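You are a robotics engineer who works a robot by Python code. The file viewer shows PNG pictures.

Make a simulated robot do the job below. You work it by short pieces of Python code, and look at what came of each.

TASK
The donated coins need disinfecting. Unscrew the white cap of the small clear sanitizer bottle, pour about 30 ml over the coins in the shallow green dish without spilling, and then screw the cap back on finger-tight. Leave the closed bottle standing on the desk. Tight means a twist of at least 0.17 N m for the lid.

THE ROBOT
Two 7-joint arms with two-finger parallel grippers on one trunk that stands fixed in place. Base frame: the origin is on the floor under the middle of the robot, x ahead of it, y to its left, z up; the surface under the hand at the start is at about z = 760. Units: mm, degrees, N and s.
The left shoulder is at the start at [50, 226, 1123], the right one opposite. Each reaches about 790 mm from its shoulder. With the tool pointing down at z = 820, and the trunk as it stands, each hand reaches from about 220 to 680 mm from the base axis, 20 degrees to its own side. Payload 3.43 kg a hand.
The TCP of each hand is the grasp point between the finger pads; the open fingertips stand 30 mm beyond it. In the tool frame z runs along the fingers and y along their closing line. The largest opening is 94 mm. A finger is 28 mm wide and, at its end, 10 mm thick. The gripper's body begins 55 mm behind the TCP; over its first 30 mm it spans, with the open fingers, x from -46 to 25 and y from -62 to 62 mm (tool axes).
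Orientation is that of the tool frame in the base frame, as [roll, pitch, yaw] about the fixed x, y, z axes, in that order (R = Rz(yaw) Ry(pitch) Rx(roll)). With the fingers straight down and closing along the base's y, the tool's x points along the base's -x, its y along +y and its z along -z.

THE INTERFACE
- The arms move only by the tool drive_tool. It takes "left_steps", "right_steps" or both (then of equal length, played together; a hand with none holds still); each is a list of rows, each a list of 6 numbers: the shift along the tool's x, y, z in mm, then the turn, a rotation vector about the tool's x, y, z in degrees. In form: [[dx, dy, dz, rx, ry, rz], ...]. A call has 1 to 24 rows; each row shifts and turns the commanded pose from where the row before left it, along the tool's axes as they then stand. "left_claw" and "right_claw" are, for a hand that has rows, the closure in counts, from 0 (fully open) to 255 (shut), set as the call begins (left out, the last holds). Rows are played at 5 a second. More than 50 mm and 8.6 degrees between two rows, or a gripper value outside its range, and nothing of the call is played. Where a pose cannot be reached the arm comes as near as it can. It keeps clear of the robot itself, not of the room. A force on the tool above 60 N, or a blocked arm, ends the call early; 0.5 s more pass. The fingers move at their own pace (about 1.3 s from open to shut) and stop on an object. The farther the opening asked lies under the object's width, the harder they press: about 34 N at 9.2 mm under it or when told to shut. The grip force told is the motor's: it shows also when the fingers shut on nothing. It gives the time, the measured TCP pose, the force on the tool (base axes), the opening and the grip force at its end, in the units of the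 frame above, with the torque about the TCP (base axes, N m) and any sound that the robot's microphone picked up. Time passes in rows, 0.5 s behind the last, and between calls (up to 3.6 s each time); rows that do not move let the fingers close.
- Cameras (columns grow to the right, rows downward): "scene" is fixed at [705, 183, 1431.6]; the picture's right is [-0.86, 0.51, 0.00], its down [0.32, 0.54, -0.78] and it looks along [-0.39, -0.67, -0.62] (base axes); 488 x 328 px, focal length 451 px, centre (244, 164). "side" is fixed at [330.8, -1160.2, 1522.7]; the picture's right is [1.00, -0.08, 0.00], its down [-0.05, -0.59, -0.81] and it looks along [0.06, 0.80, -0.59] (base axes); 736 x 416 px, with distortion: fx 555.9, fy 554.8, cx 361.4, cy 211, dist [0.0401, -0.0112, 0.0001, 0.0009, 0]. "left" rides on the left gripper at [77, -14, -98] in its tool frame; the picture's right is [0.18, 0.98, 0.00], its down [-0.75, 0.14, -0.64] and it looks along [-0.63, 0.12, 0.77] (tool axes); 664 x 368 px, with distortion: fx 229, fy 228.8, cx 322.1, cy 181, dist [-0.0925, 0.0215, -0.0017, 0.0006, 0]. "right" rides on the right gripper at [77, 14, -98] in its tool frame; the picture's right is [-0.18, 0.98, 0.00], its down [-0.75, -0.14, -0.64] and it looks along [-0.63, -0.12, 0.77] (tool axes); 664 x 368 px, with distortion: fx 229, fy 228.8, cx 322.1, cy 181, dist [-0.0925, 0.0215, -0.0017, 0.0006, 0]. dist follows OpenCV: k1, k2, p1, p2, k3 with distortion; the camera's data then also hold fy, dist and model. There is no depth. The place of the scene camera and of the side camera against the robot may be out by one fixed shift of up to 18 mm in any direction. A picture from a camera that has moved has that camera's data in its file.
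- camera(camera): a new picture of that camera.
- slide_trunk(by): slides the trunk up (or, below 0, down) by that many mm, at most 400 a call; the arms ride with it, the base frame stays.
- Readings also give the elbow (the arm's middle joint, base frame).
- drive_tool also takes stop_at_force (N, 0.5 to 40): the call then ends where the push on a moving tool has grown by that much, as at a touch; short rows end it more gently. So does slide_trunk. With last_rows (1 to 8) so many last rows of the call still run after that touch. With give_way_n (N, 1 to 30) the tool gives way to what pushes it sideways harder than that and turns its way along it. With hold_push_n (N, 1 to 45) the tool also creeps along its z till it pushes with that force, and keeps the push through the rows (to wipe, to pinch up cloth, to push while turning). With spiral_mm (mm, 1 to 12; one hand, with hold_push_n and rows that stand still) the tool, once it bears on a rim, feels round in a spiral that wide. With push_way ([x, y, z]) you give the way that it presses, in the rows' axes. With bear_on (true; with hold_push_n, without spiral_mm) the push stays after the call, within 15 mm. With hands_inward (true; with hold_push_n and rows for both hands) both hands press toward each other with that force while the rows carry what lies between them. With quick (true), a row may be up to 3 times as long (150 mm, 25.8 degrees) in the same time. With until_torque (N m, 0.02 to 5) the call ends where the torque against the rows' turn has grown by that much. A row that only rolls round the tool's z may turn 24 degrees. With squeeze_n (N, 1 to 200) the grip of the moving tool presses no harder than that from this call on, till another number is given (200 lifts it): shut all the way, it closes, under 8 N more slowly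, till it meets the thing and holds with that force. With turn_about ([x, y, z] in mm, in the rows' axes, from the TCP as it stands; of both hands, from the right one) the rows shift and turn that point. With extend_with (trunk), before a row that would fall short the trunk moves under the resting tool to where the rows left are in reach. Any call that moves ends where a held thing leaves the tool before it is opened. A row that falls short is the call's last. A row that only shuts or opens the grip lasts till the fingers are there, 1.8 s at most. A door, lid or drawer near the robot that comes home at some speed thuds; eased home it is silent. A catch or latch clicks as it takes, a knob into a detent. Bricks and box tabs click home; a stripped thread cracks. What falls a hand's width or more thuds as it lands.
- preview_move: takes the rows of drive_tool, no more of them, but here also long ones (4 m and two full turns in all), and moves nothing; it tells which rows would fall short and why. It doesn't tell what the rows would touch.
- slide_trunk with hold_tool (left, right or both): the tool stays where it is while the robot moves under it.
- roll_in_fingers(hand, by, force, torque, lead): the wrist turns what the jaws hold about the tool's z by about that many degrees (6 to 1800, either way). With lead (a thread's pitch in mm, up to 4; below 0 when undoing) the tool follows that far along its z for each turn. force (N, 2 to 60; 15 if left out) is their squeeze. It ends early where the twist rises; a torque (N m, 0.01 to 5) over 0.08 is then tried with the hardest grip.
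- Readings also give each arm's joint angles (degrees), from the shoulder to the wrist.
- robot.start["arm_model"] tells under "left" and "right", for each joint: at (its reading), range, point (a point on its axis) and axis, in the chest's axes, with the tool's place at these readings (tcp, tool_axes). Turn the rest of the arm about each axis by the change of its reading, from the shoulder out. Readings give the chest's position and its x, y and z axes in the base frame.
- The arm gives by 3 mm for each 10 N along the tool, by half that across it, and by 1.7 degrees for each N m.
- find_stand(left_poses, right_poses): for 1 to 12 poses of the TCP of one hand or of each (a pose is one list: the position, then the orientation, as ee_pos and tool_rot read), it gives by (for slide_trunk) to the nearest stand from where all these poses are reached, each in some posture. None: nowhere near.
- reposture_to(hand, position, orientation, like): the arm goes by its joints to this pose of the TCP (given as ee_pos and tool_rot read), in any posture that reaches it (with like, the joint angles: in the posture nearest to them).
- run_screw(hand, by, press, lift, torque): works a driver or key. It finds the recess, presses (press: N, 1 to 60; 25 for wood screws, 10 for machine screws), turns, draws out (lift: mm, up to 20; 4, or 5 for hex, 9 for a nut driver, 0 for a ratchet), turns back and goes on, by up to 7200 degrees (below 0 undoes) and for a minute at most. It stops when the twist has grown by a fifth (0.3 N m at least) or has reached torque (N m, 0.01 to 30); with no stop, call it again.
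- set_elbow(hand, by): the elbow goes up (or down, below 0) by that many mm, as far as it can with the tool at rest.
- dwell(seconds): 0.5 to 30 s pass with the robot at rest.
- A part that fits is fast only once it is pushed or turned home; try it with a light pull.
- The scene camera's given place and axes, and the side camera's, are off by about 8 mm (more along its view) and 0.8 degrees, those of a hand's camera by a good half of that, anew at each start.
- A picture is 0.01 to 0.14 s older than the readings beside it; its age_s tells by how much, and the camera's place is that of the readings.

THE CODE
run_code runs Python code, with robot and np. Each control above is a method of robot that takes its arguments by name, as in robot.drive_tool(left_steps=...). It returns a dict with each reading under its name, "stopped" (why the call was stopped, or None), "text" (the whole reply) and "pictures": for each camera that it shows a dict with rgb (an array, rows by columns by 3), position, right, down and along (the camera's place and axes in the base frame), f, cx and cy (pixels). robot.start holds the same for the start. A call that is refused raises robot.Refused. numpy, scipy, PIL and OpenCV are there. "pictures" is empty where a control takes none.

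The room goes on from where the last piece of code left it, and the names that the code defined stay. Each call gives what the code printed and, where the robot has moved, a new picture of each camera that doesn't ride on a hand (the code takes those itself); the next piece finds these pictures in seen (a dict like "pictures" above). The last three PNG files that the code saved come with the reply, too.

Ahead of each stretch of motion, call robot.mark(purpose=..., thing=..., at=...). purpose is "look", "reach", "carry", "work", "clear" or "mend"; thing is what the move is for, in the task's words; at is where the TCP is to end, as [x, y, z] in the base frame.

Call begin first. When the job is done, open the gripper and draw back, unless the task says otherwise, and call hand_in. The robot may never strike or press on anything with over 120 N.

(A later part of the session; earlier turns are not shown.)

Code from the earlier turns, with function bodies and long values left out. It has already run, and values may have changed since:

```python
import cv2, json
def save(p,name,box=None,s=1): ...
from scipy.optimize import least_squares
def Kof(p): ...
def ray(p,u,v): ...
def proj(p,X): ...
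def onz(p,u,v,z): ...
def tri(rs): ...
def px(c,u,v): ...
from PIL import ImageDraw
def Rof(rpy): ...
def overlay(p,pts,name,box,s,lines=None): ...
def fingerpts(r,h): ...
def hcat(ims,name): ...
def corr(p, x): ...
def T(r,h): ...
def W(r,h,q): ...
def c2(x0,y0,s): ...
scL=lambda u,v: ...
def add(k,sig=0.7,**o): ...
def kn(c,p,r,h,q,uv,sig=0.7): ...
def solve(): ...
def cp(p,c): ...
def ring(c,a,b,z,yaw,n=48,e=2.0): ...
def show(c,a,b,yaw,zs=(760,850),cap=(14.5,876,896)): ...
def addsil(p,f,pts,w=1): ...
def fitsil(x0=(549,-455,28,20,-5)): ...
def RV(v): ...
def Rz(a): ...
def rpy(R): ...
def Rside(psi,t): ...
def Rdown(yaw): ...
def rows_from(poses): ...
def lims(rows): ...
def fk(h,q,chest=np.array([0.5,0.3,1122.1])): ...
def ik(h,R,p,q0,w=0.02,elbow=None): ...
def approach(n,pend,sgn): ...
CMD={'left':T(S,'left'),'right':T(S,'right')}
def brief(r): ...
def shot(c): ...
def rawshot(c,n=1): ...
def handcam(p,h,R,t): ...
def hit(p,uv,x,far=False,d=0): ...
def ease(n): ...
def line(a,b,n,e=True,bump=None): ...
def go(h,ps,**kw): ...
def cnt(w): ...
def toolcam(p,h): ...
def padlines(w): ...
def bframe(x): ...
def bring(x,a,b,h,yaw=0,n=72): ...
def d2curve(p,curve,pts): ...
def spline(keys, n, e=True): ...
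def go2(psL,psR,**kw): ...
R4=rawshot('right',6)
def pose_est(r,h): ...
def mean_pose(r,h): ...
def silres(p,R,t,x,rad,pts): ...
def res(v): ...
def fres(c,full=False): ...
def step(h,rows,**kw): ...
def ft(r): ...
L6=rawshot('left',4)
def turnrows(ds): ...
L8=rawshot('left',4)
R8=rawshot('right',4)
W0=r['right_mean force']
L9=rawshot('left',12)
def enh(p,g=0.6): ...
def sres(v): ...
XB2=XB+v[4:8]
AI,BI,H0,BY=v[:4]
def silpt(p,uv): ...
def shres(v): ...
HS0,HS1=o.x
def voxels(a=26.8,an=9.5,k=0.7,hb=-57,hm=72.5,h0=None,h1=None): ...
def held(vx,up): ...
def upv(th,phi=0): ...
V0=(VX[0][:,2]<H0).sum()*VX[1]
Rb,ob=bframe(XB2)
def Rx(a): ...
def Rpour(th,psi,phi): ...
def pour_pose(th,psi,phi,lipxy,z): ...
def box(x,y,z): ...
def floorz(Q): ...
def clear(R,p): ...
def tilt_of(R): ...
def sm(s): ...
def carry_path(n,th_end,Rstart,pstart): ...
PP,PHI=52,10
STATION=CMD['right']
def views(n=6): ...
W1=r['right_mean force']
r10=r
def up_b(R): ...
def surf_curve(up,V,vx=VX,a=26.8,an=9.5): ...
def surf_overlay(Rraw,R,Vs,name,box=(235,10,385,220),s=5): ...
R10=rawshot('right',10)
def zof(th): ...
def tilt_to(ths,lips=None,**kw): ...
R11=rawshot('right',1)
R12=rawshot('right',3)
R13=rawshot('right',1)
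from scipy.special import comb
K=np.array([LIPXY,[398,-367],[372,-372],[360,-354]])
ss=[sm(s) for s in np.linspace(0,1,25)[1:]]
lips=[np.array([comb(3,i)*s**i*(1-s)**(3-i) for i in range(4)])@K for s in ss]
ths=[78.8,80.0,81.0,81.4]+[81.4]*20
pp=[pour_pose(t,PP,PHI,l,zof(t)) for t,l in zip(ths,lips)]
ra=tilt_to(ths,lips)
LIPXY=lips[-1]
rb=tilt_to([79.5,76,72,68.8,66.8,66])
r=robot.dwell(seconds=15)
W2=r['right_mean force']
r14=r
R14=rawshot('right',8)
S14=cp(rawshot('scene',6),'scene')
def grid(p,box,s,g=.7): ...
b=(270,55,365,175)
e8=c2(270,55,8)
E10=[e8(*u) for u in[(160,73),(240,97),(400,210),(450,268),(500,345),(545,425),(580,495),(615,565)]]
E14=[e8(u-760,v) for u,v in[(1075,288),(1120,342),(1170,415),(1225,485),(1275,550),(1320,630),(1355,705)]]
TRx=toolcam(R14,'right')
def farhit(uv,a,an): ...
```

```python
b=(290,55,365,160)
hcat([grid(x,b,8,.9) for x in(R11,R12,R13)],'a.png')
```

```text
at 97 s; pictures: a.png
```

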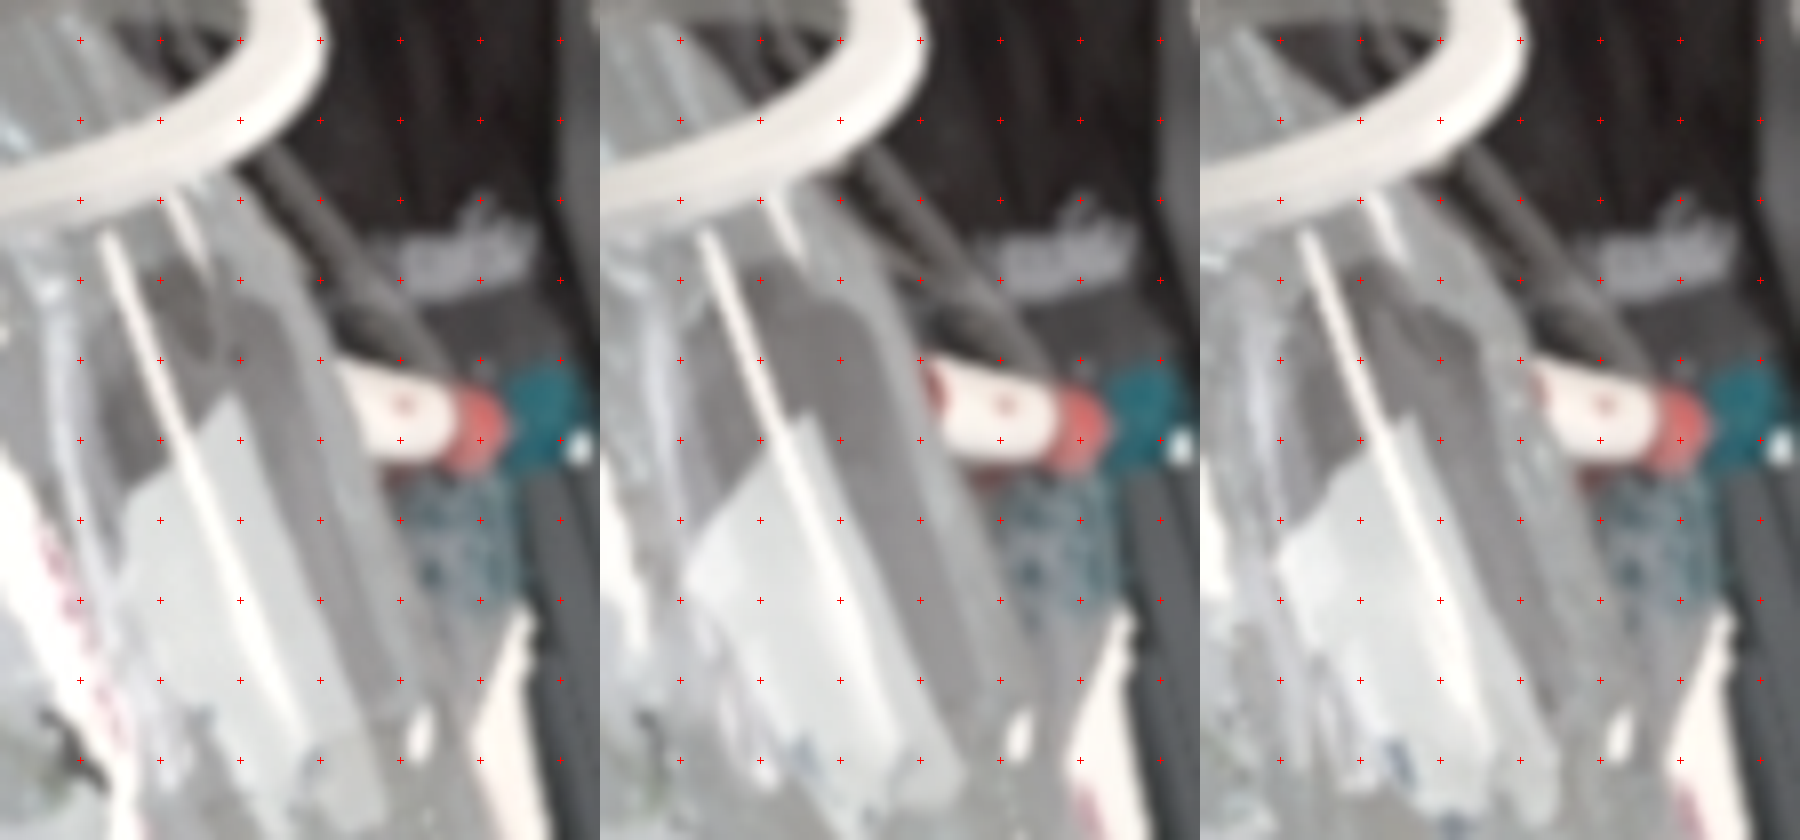

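```python
robot.mark(purpose='work',thing='pour sanitizer over the coins in the green dish (last 4 ml)',at=[float(v) for v in CMD['right'][1]])
ths=[67.2,70,73.5,76.8,79.4,81.1,82]+[82]*11+[80,76.5,72.3,69,66.8,66]
r=tilt_to(ths);ft(r);r15=r
R15=rawshot('right',8);S15=cp(rawshot('scene',6),'scene')
save(enh(R15,.8),'a.png',(0,0,450,300),3)
b=(270,55,365,175)
hcat([grid(R14,b,8,.9),grid(R15,b,8,.9)],'b.png')
```

```text
101.8 stop: None | L [447.5, -144.4, 989.9] [-179.9, -0.1, 90.0] F [0.0, -0.7, 0.2] T [0.01, 0.0, -0.01] w 26.5 q7 161.4 
     | R [413.8, -395.9, 830.9] [104.1, -22.4, 131.6] F [-0.2, -0.1, -3.9] T [0.08, 0.02, 0.01] w 44.7 {}
at 103 s; pictures: scene, side, a.png, b.png
```

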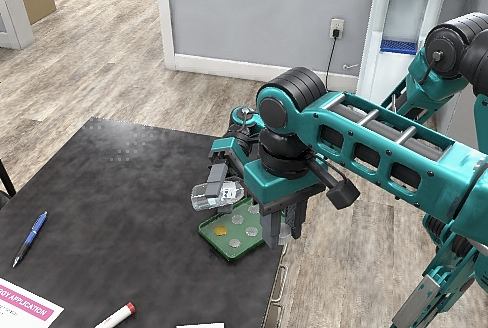

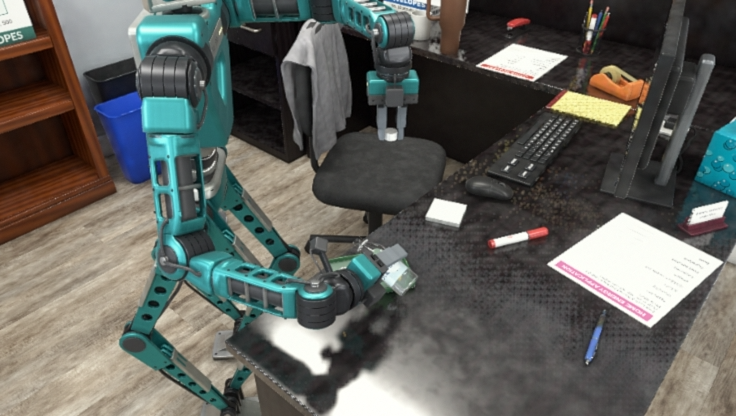

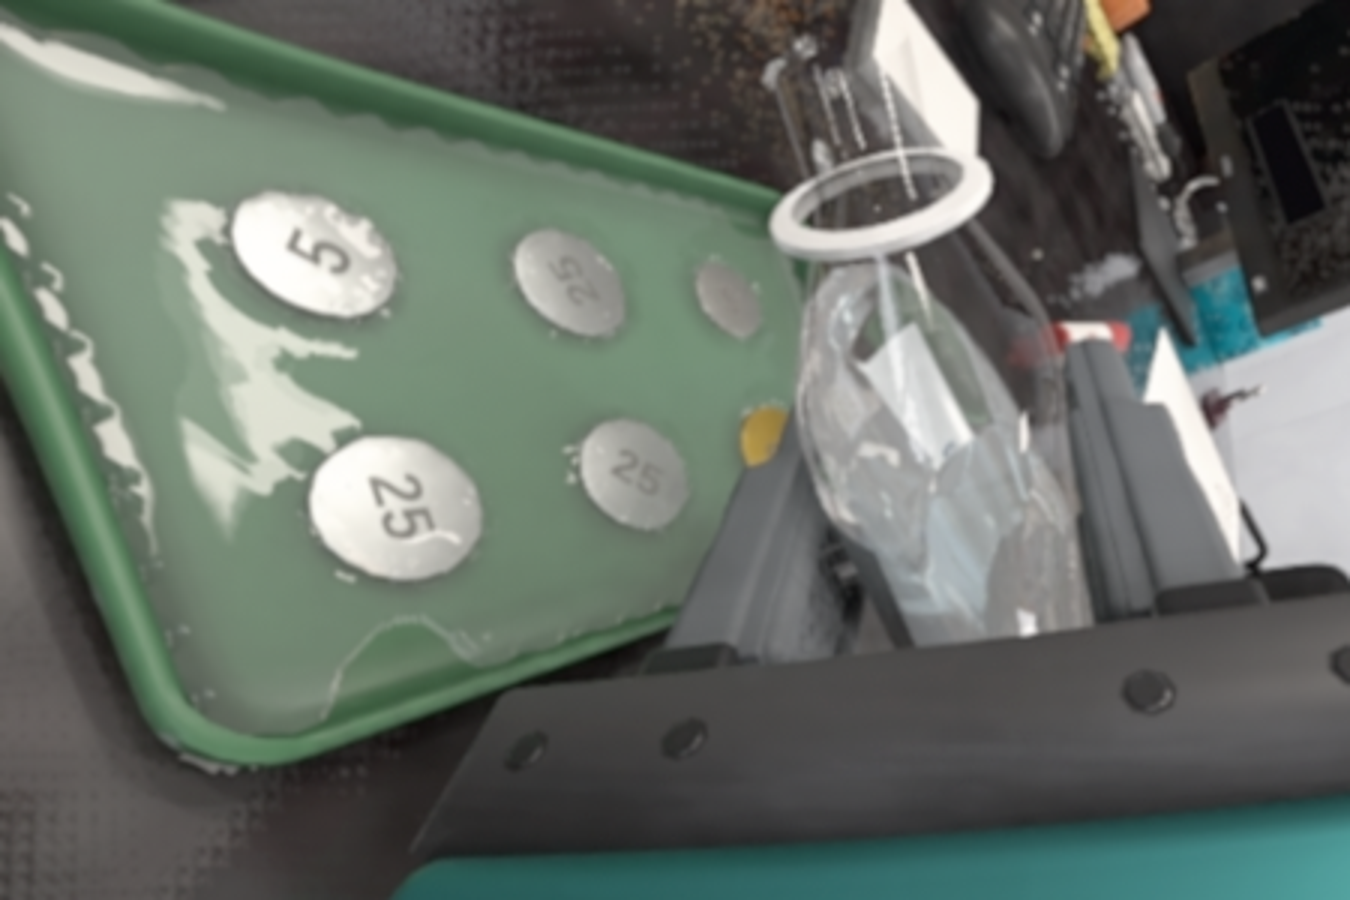

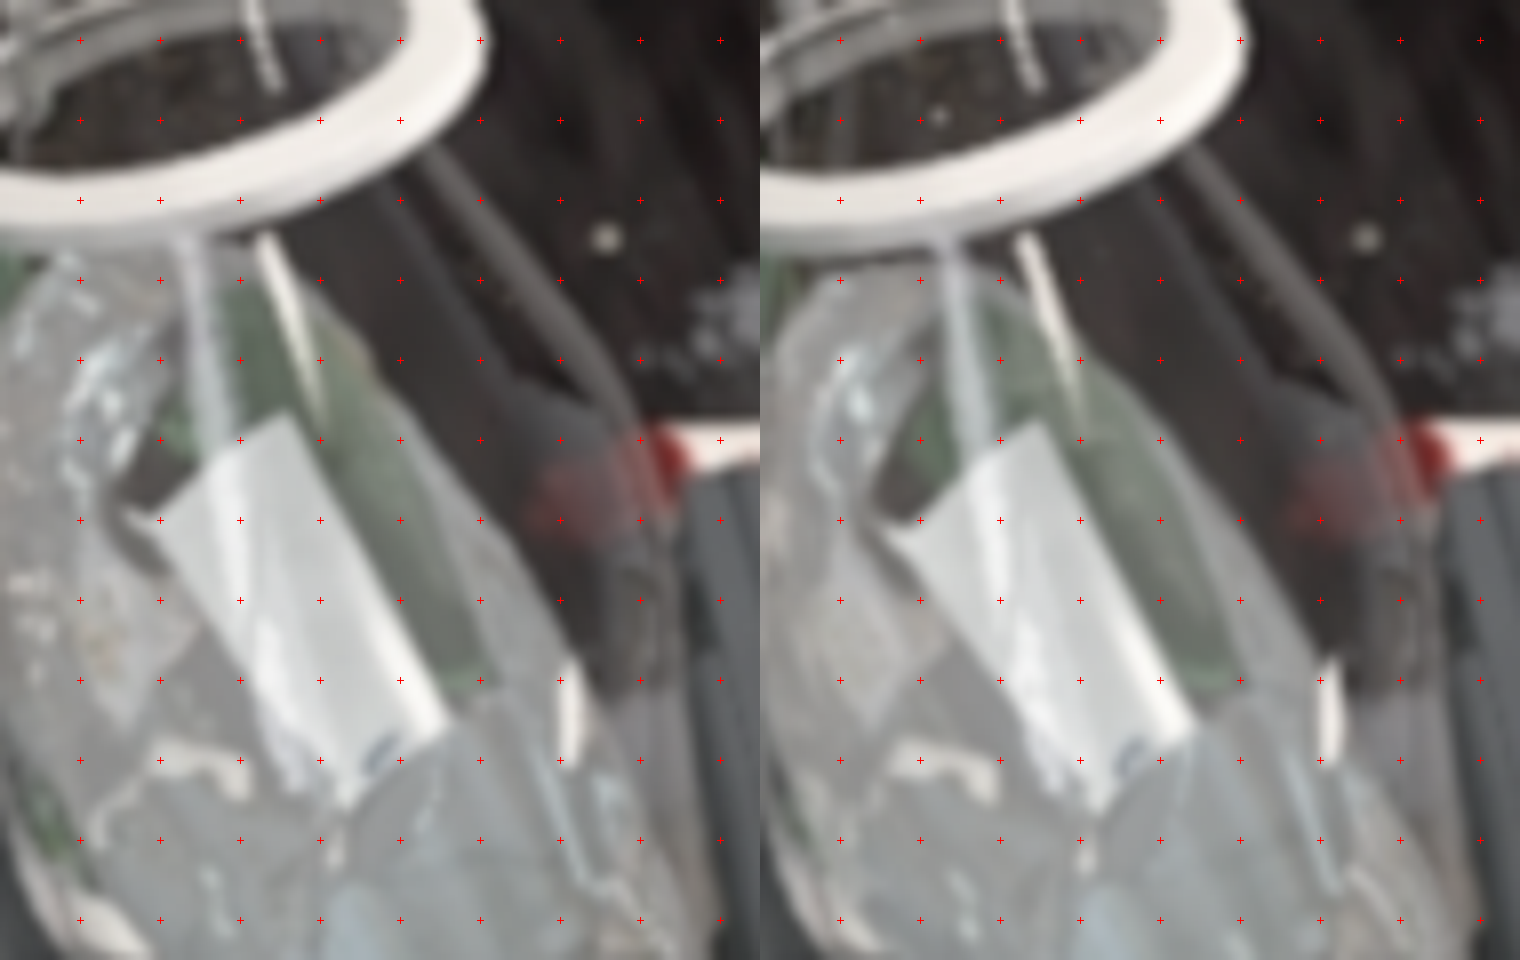

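```python
psB=carry_path(24,66,*STATION)[::-1]
print(np.abs(psB[0][1]-CMD['right'][1]).max(),np.abs(psB[0][0]-CMD['right'][0]).max(),lims(rows_from(psB)),[round(clear(*x)) for x in psB])
pv=robot.preview_move(right_steps=rows_from(psB))['text'];print(pv)
assert 'every row' in pv and min(clear(*x) for x in psB)>9
robot.mark(purpose='carry',thing='open sanitizer bottle, upright under the white cap',at=[float(v) for v in STATION[1]])
r=go('right',psB);ft(r)
r=robot.dwell(seconds=12);W3=r['right_mean force'];print(W0,W3);ft(r);r16=r
R16=rawshot('right',10);L16=rawshot('left',8);S16={c:cp(rawshot(c,8),c) for c in('scene','side')}
TRx=toolcam(enh(R16),'right')
hcat([overlay(TRx,None,None,(235,0,385,220),5),overlay(TRx,None,None,(235,0,385,220),5,[bring(XB2,AI,BI,H0-dz,BY) for dz in(0,15,20,25)])],'a.png')
hcat([overlay(L9,None,None,(270,55,385,170),7),overlay(L16,None,None,(270,55,385,170),7)],'b.png')
hcat([overlay(S16['scene'],None,None,(165,160,310,325),5),overlay(S16['side'],None,None,(300,125,450,330),5)],'c.png')
```

```text
0.0 0.0 (24, np.float64(18.7), np.float64(5.66)) [16, 17, 18, 20, 22, 26, 16, 14, 15, 17, 19, 21, 24, 27, 32, 35, 47, 48, 48, 48, 48, 48, 48, 48, 48]
every row is in reach
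108.0 stop: None | L [447.6, -144.2, 990.0] [-179.9, -0.1, 90.0] F [-1.3, -0.4, 0.3] T [-0.03, 0.01, 0.0] w 26.5 q7 161.4 
     | R [450.4, -143.0, 868.5] [178.8, -80.8, 41.4] F [-0.5, 0.1, -3.0] T [0.01, -0.02, 0.0] w 44.7 {}
[0.13, 0.06, -3.18] [0.05, -0.05, -2.88]
120.0 stop: None | L [447.5, -144.3, 989.9] [-179.9, -0.1, 90.0] F [-0.07, 0.01, -0.07] T [-0.03, 0.0, -0.01] w 26.5 q7 161.4 
     | R [450.3, -143.1, 868.5] [178.9, -80.8, 41.3] F [0.05, -0.05, -2.88] T [-0.04, 0.0, 0.02] w 44.7 {}
at 120 s; pictures: scene, side, a.png, b.png, c.png
```

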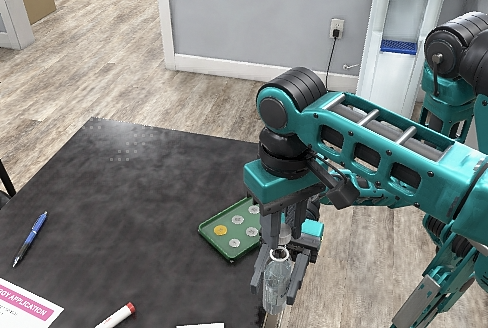

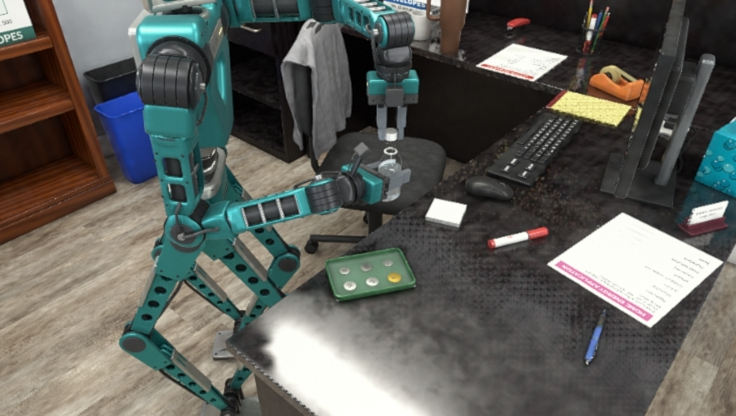

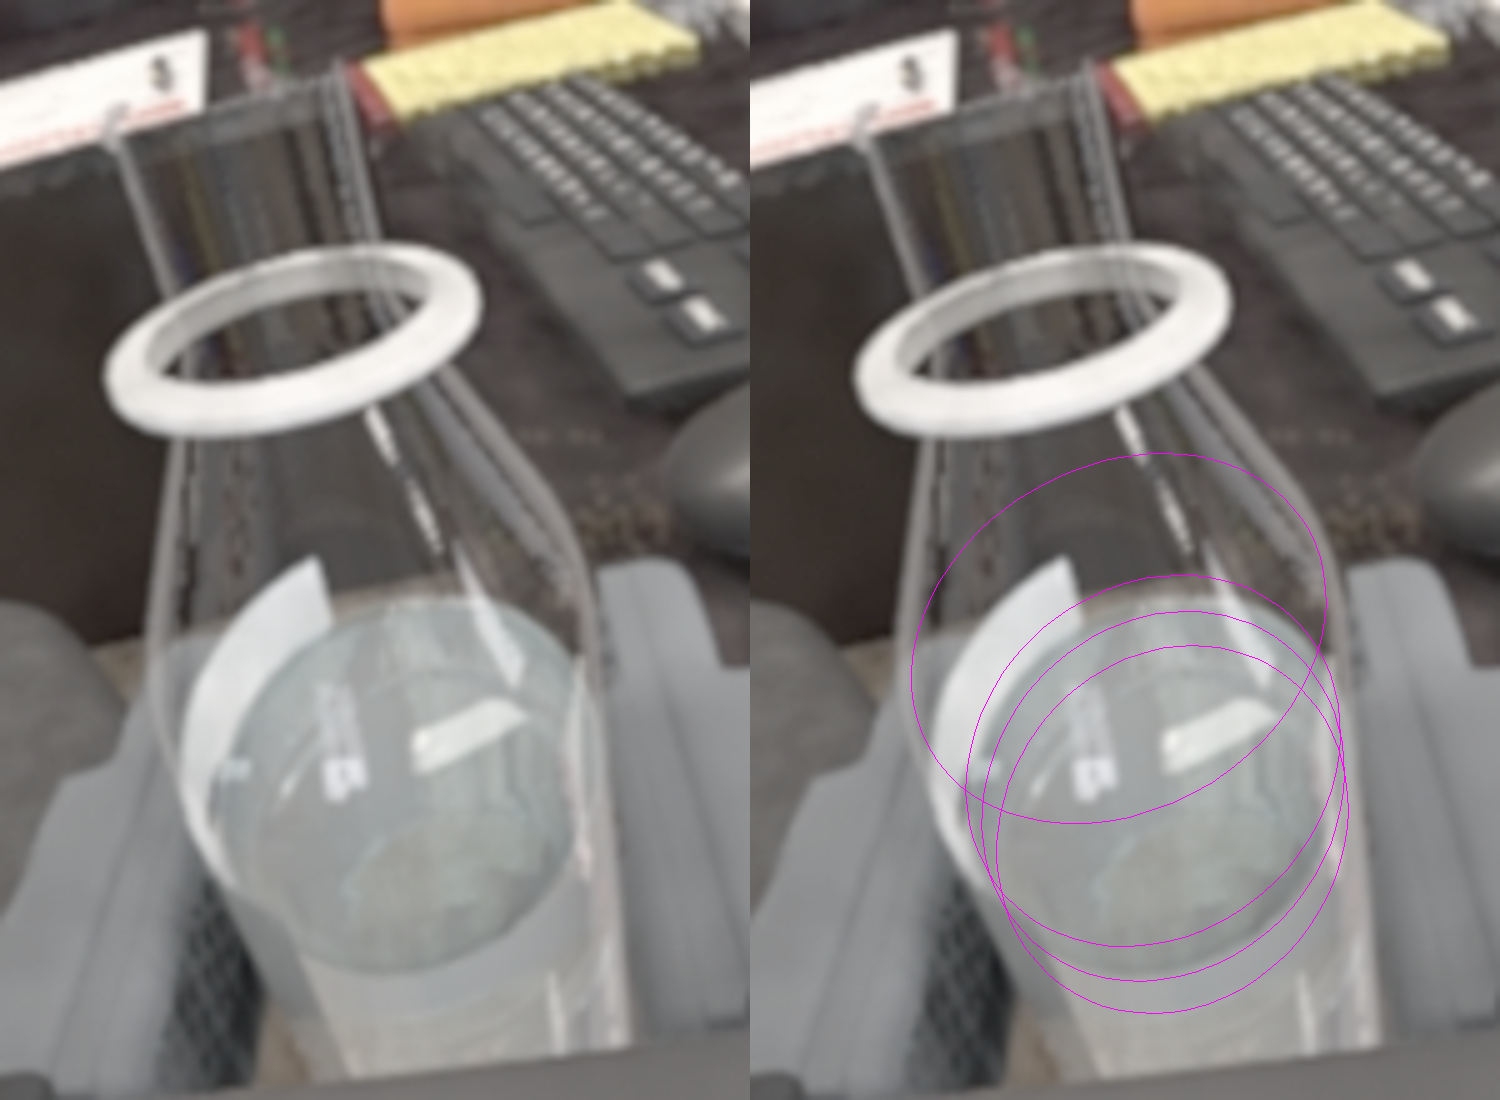

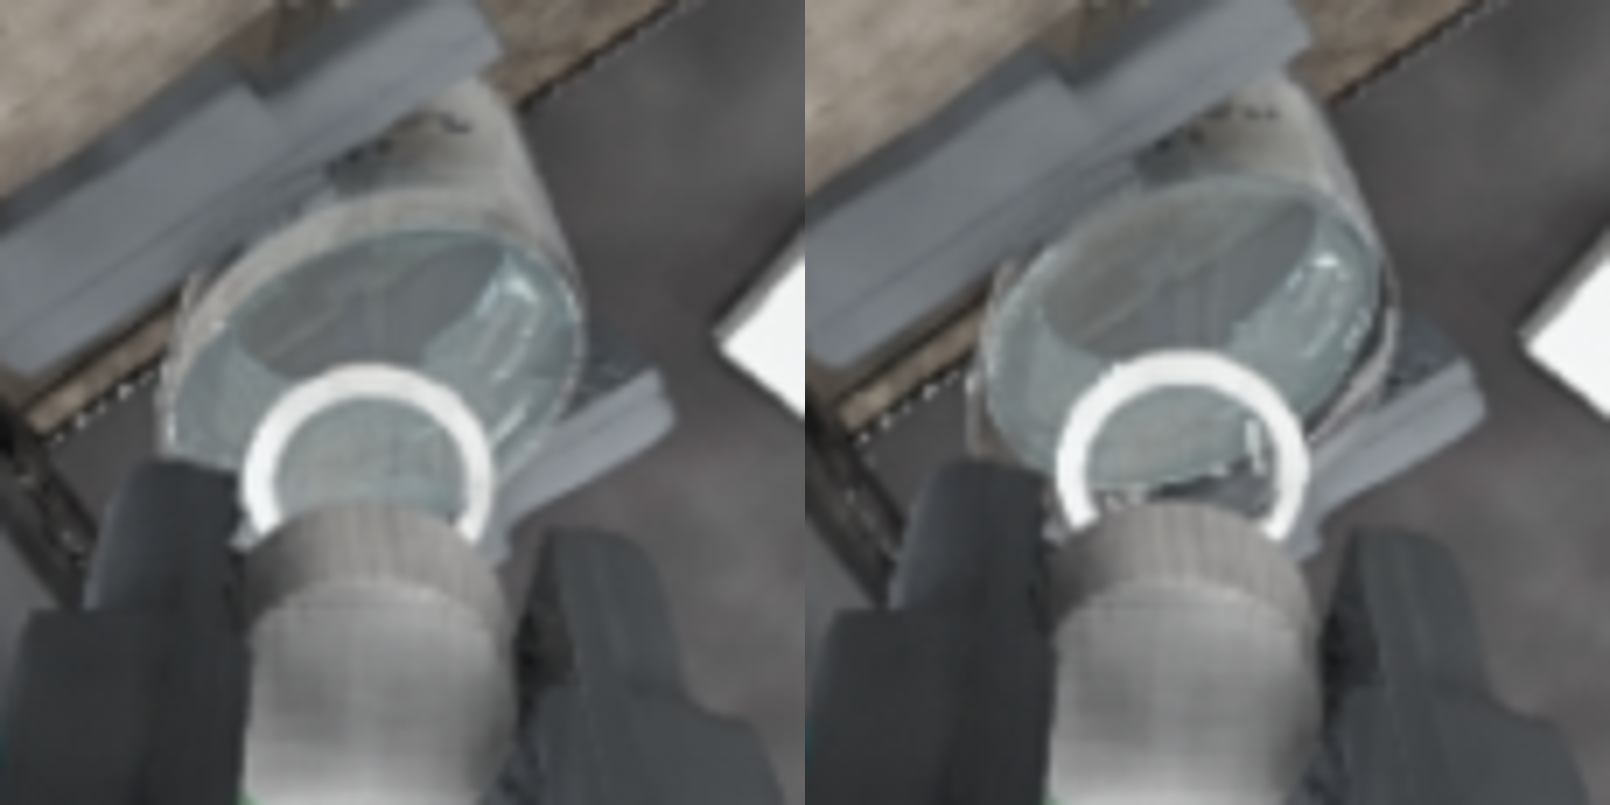

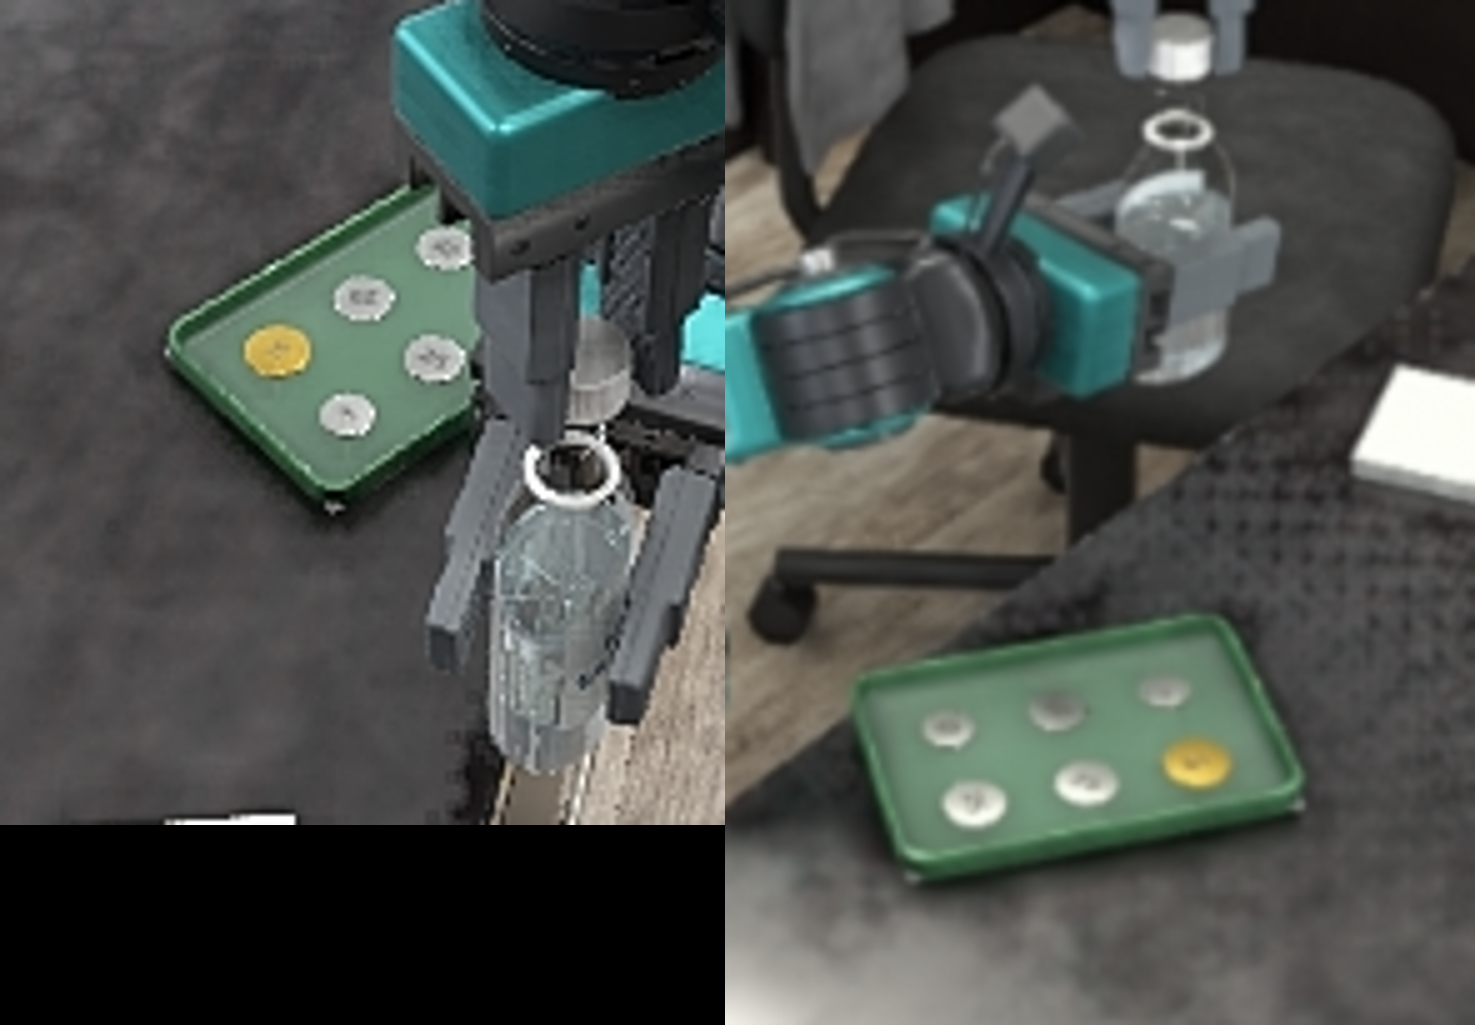

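```python
TL=toolcam(L16,'left');n7=c2(270,55,7)
def circ_fit(p,pts,z,r0):
    o=least_squares(lambda v:np.r_[d2curve(p,ring(v[:2],v[2],v[2],z,0,90),pts),(v[2]-r0)/.5],[0,0,r0]);return o.x,np.abs(o.fun).max()
def radial_edges(p,c,z,r0,angs,sign,span=2.5):
    g=cv2.cvtColor(p['rgb'],cv2.COLOR_RGB2GRAY).astype(np.float32);out=[]
    for a in np.radians(angs):
        rr=np.linspace(r0-span,r0+span,51);Q=np.stack([c[0]+rr*np.cos(a),c[1]+rr*np.sin(a),np.full_like(rr,z)],1);uv=proj(p,Q)
        s=cv2.remap(g,(uv[:,0]-.5).astype(np.float32)[None],(uv[:,1]-.5).astype(np.float32)[None],cv2.INTER_CUBIC)[0]
        d=np.convolve(np.gradient(s),np.ones(5)/5,'same')*sign;out.append(uv[np.argmax(d)])
    return out
for nm,Lx,zr in(('before',L9,64.3),('now',L16,65.2)):
    Tx=toolcam(Lx,'left');c=np.array([0.,1.5,14])
    for _ in range(2): c,e=circ_fit(Tx,radial_edges(Tx,c,zr,c[2],np.arange(-95,96,10),-1),zr,14)
    cc=np.array([0.,0,13.6])
    for _ in range(2): cc,e2=circ_fit(Tx,radial_edges(Tx,cc,16.65,cc[2],np.r_[125:230:10],-1,1.8),16.65,13.6)
    print(nm,'ring',c,round(e,2),'cap',cc,round(e2,2))
T6=toolcam(L6,'left');c6=np.array([0.,0,13.6])
overlay(TL,None,'a.png',(280,90,375,185),9,[ring(c[:2],c[2],c[2],65.2,0),ring(cc[:2],cc[2],cc[2],16.65,0),ring(cc[:2],13.9,13.9,31.3,0)])
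```

```text
before ring [-1.24  1.03 13.88] 0.43 cap [-0.72  0.26 13.57] 0.36
now ring [ 0.01  1.66 13.93] 0.39 cap [-0.7   0.25 13.58] 0.41
at 120 s; pictures: a.png
```

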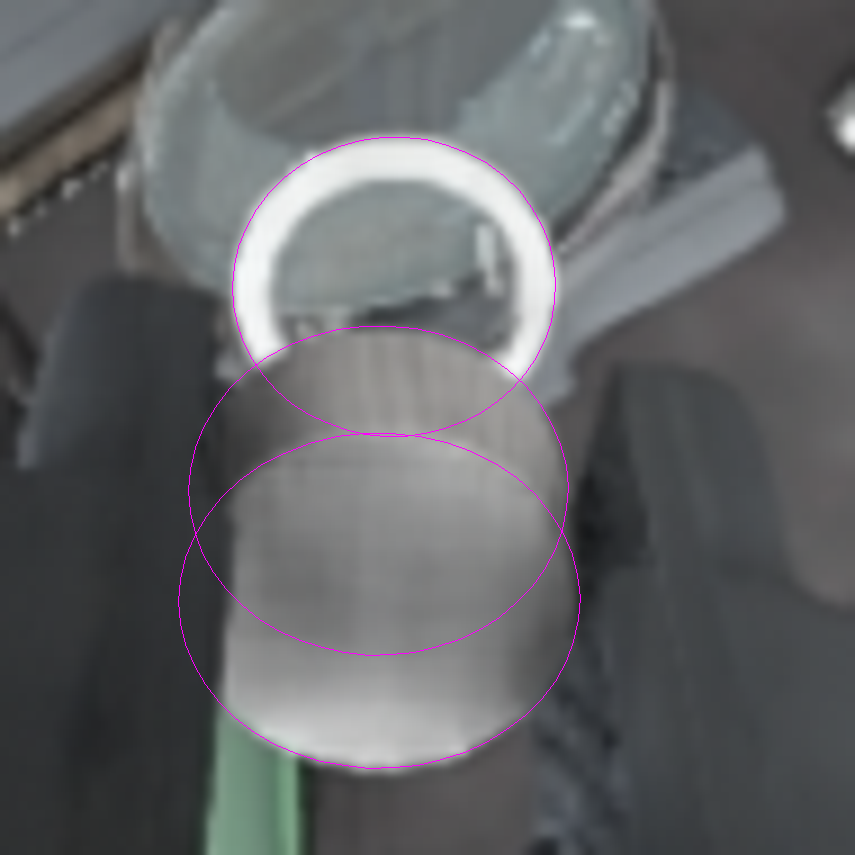

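```python
RLc,pLc=CMD['left']
robot.mark(purpose='carry',thing='white cap, onto the bottle neck',at=[float(v) for v in pLc+RLc@np.array([0.7,1.4,26])])
r=go('left',line(CMD['left'],(RLc,pLc+RLc@np.array([0.7,1.4,13.5])),4));ft(r);r17=r
L17=rawshot('left',6);R17=rawshot('right',6)
TRx=toolcam(enh(R17,.8),'right')
a=overlay(TRx,None,None,(215,0,365,110),6,[bring(XB2,13.9,13.9,h) for h in(76,)]+[bring(XB2,11.1,7.8,72.5)])
Tx=toolcam(L17,'left')
b=overlay(Tx,None,None,(280,90,375,185),7,[ring(cc[:2],13.9,13.9,51.7,0)])
hcat([a,b],'a.png')
c=np.array([0.,0,14])
for _ in range(2): c,e=circ_fit(Tx,radial_edges(Tx,c,51.7,c[2],np.arange(-75,76,10),-1),51.7,13.9)
print(c,e)
```

```text
121.2 stop: None | L [447.7, -145.2, 974.7] [-179.9, -0.1, 90.0] F [0.1, 0.2, -0.6] T [-0.04, -0.02, -0.03] w 26.5 q7 161.4 
     | R [450.3, -143.2, 868.5] [178.9, -80.8, 41.3] F [-0.7, 0.3, -3.3] T [-0.01, 0.01, 0.01] w 44.7 {}
[-0.46  0.73 13.99] 1.5308609431231925
at 121 s; pictures: scene, side, a.png
```

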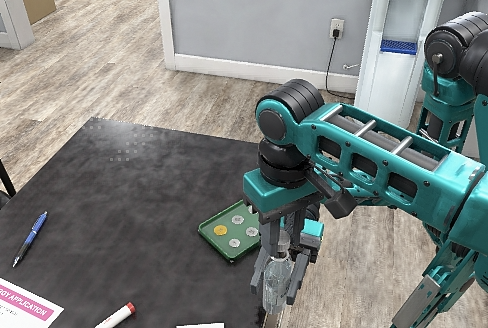

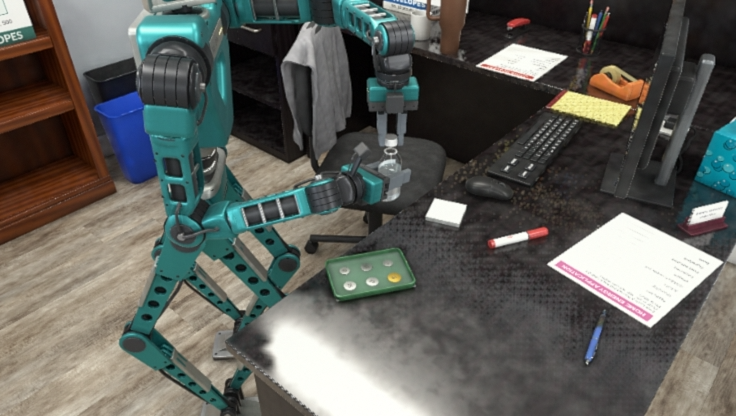

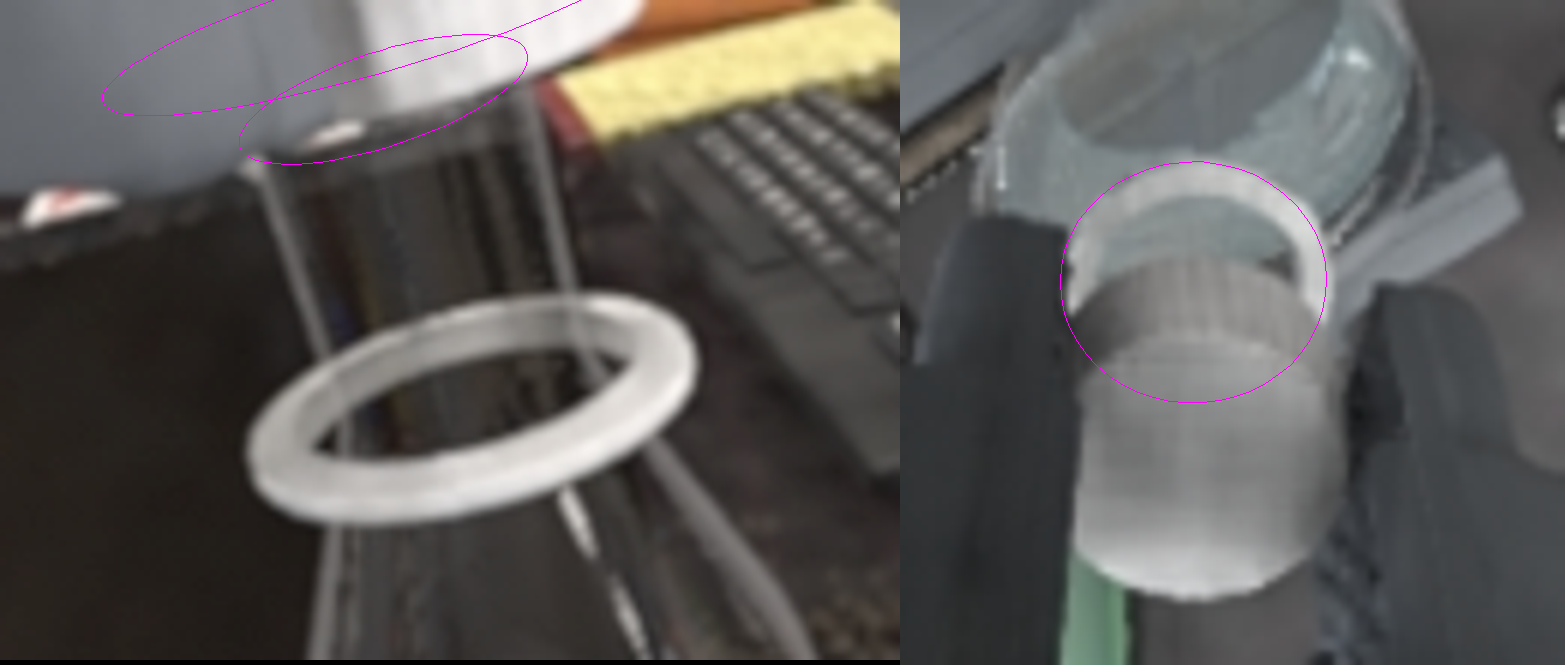

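```python
rows=[[0.4,0.3,2.5,0,0,0],[0,0,2.5,0,0,0],[0,0,2,0,0,0],[0,0,1.5,0,0,0]]+[[0,0,0.8,0,0,0]]*6
z0=r17['left_ee_pos'][2]
r=robot.drive_tool(left_steps=rows,stop_at_force=3);ft(r);print(r['text']);r18=r
R18=rawshot('right',6)
hcat([overlay(enh(R8,.8),None,None,(215,0,365,110),6),overlay(enh(R18,.8),None,None,(215,0,365,110),6)],'a.png')
```

```text
122.5 stop: stopped in row 4 (left hand): the force on the tool changed by as much as was asked; the commanded pose now lies on the row's line, as far along as the tool got | L [448.8, -144.9, 973.0] [-179.9, -0.1, 89.8] F [1.0, -0.5, 1.4] T [0.03, -0.05, 0.03] w 26.5 q7 161.5 
     | R [450.3, -143.1, 868.0] [178.6, -80.8, 41.6] F [1.1, 0.0, -3.9] T [-0.03, -0.01, -0.02] w 44.7 {}
clock: 122.5
left_ee_pos: [448.8, -144.9, 973.0]
left_tool_rot: [-179.9, -0.1, 89.8]
left_force: [1.0, -0.5, 1.4]
left_ft_torque: [0.03, -0.05, 0.03]
left_width: 26.5
left_gripper_force: 33.5
left_joint angles: [95.3, -15.0, -89.1, 56.4, -85.4, 92.5, 161.5]
left_elbow: [336.7, 124.2, 1151.3]
right_ee_pos: [450.3, -143.1, 868.0]
right_tool_rot: [178.6, -80.8, 41.6]
right_force: [1.1, 0.0, -3.9]
right_ft_torque: [-0.03, -0.01, -0.02]
right_width: 44.7
right_gripper_force: 33.7
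right_joint angles: [-8.1, -1.6, 8.9, 118.1, -116.6, 56.5, -59.0]
right_elbow: [22.9, -217.6, 820.1]
left joints allow a turn about the tool's z of: [330.0, -10.0]
trunk travel left (down, up): [-150.0, 117.0]
chest position: [0.7, 0.2, 1121.8]
chest axes: [[1.0, 0.0, -0.0002], [0.0, 1.0, 0.0001], [0.0002, -0.0001, 1.0]]
stopped in row 4 (left hand): the force on the tool changed by as much as was asked; the commanded pose now lies on the row's line, as far along as the tool got
at 122 s; pictures: scene, side, a.png
```

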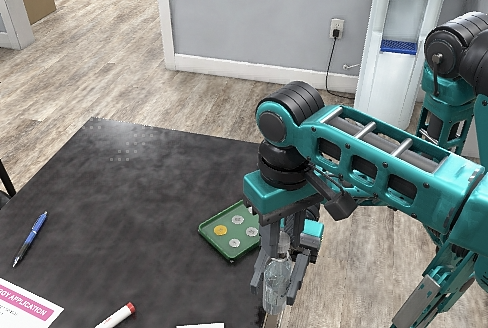

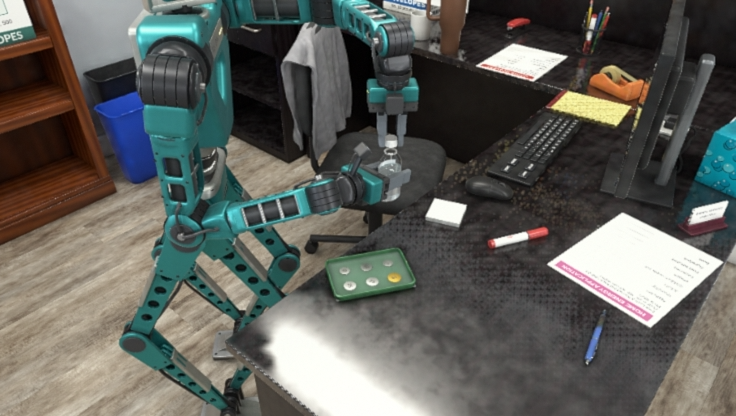

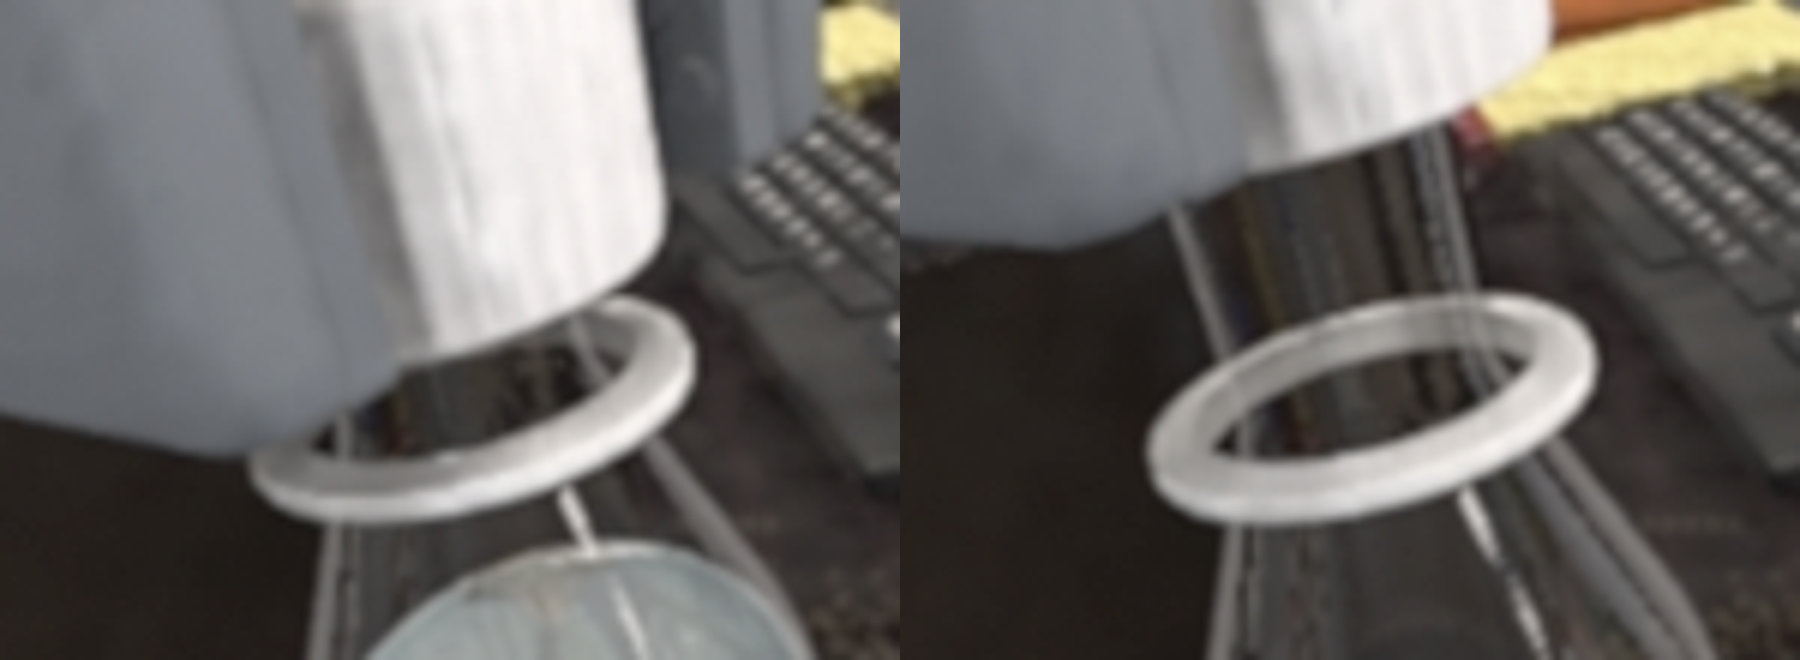

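```python
L18=rawshot('left',8)
q6=c2(215,0,6)
def edge_refine(p,pts_,nrm,span=2.0):
    g=cv2.cvtColor(p['rgb'],cv2.COLOR_RGB2GRAY).astype(np.float32);out=[]
    for u,n in zip(pts_,nrm):
        t=np.linspace(-span,span,41);uv=u+t[:,None]*n
        s=cv2.remap(g,(uv[:,0]-.5).astype(np.float32)[None],(uv[:,1]-.5).astype(np.float32)[None],cv2.INTER_CUBIC)[0]
        d=-np.convolve(np.gradient(s),np.ones(7)/7,'same');out.append(uv[np.argmax(d)])
    return np.array(out)
def capedge(Rraw,h0,angs):
    TRx=toolcam(Rraw,'right');v=np.array([0.,h0])
    def cur(v,a=None):
        a=np.radians(np.linspace(90,300,120) if a is None else a)
        return np.stack([13.8*np.cos(a),v[0]+13.8*np.sin(a),np.full_like(a,v[1])],1)@Rb.T+ob
    for _ in range(3):
        uv=proj(TRx,cur(v,angs));t=proj(TRx,cur(v,angs+1))-uv;n=np.stack([-t[:,1],t[:,0]],1);n/=np.linalg.norm(n,axis=1)[:,None]
        cen=proj(TRx,np.array([0,v[0],v[1]+5])@Rb.T+ob)[0];n*=np.sign(((uv-cen)*n).sum(1))[:,None]
        E=edge_refine(TRx,uv,n)
        o=least_squares(lambda w:d2curve(TRx,cur(w),E),v,loss='soft_l1',f_scale=.3);v=o.x
    return v,np.abs(o.fun).max(),E,cur(v)
angs=np.arange(195,266,5.);ims=[]
for nm,Rx_,h in(('closed',R4,60.5),('on neck',R8,64),('now',R18,72.3)):
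    v,e,E,C=capedge(Rx_,h,angs);print(nm,'left offset,h',v,round(e,2))
    im=overlay(toolcam(enh(Rx_,.8),'right'),None,None,(260,0,340,90),7,[C]);d=ImageDraw.Draw(im)
    for u,w in (E-[260,0])*7: d.ellipse([u-2,w-2,u+2,w+2],fill=(0,200,0))
    ims.append(im)
hcat(ims,'a.png')
Tx=toolcam(L18,'left');zr=16.65+14.7+(v[1]-56)
c=np.array([-.5,0.5,14])
for _ in range(2): c,e=circ_fit(Tx,radial_edges(Tx,c,zr,c[2],np.arange(-45,76,8),-1,1.8),zr,13.9)
print('ring in left tool',zr,c,e)
hcat([overlay(toolcam(x,'left'),None,None,(285,105,370,185),9,L) for x,L in((L8,[]),(L18,[ring(c[:2],c[2],c[2],zr,0),ring(cc[:2],13.9,13.9,31.3,0)]))],'b.png')
```

```text
closed left offset,h [ 0.03 60.36] 0.58
on neck left offset,h [ 0.35 63.47] 0.86
now left offset,h [-0.26 72.33] 0.96
ring in left tool 47.683623806750276 [ 0.1   0.48 13.95] 0.7359034956622088
at 122 s; pictures: a.png, b.png
```

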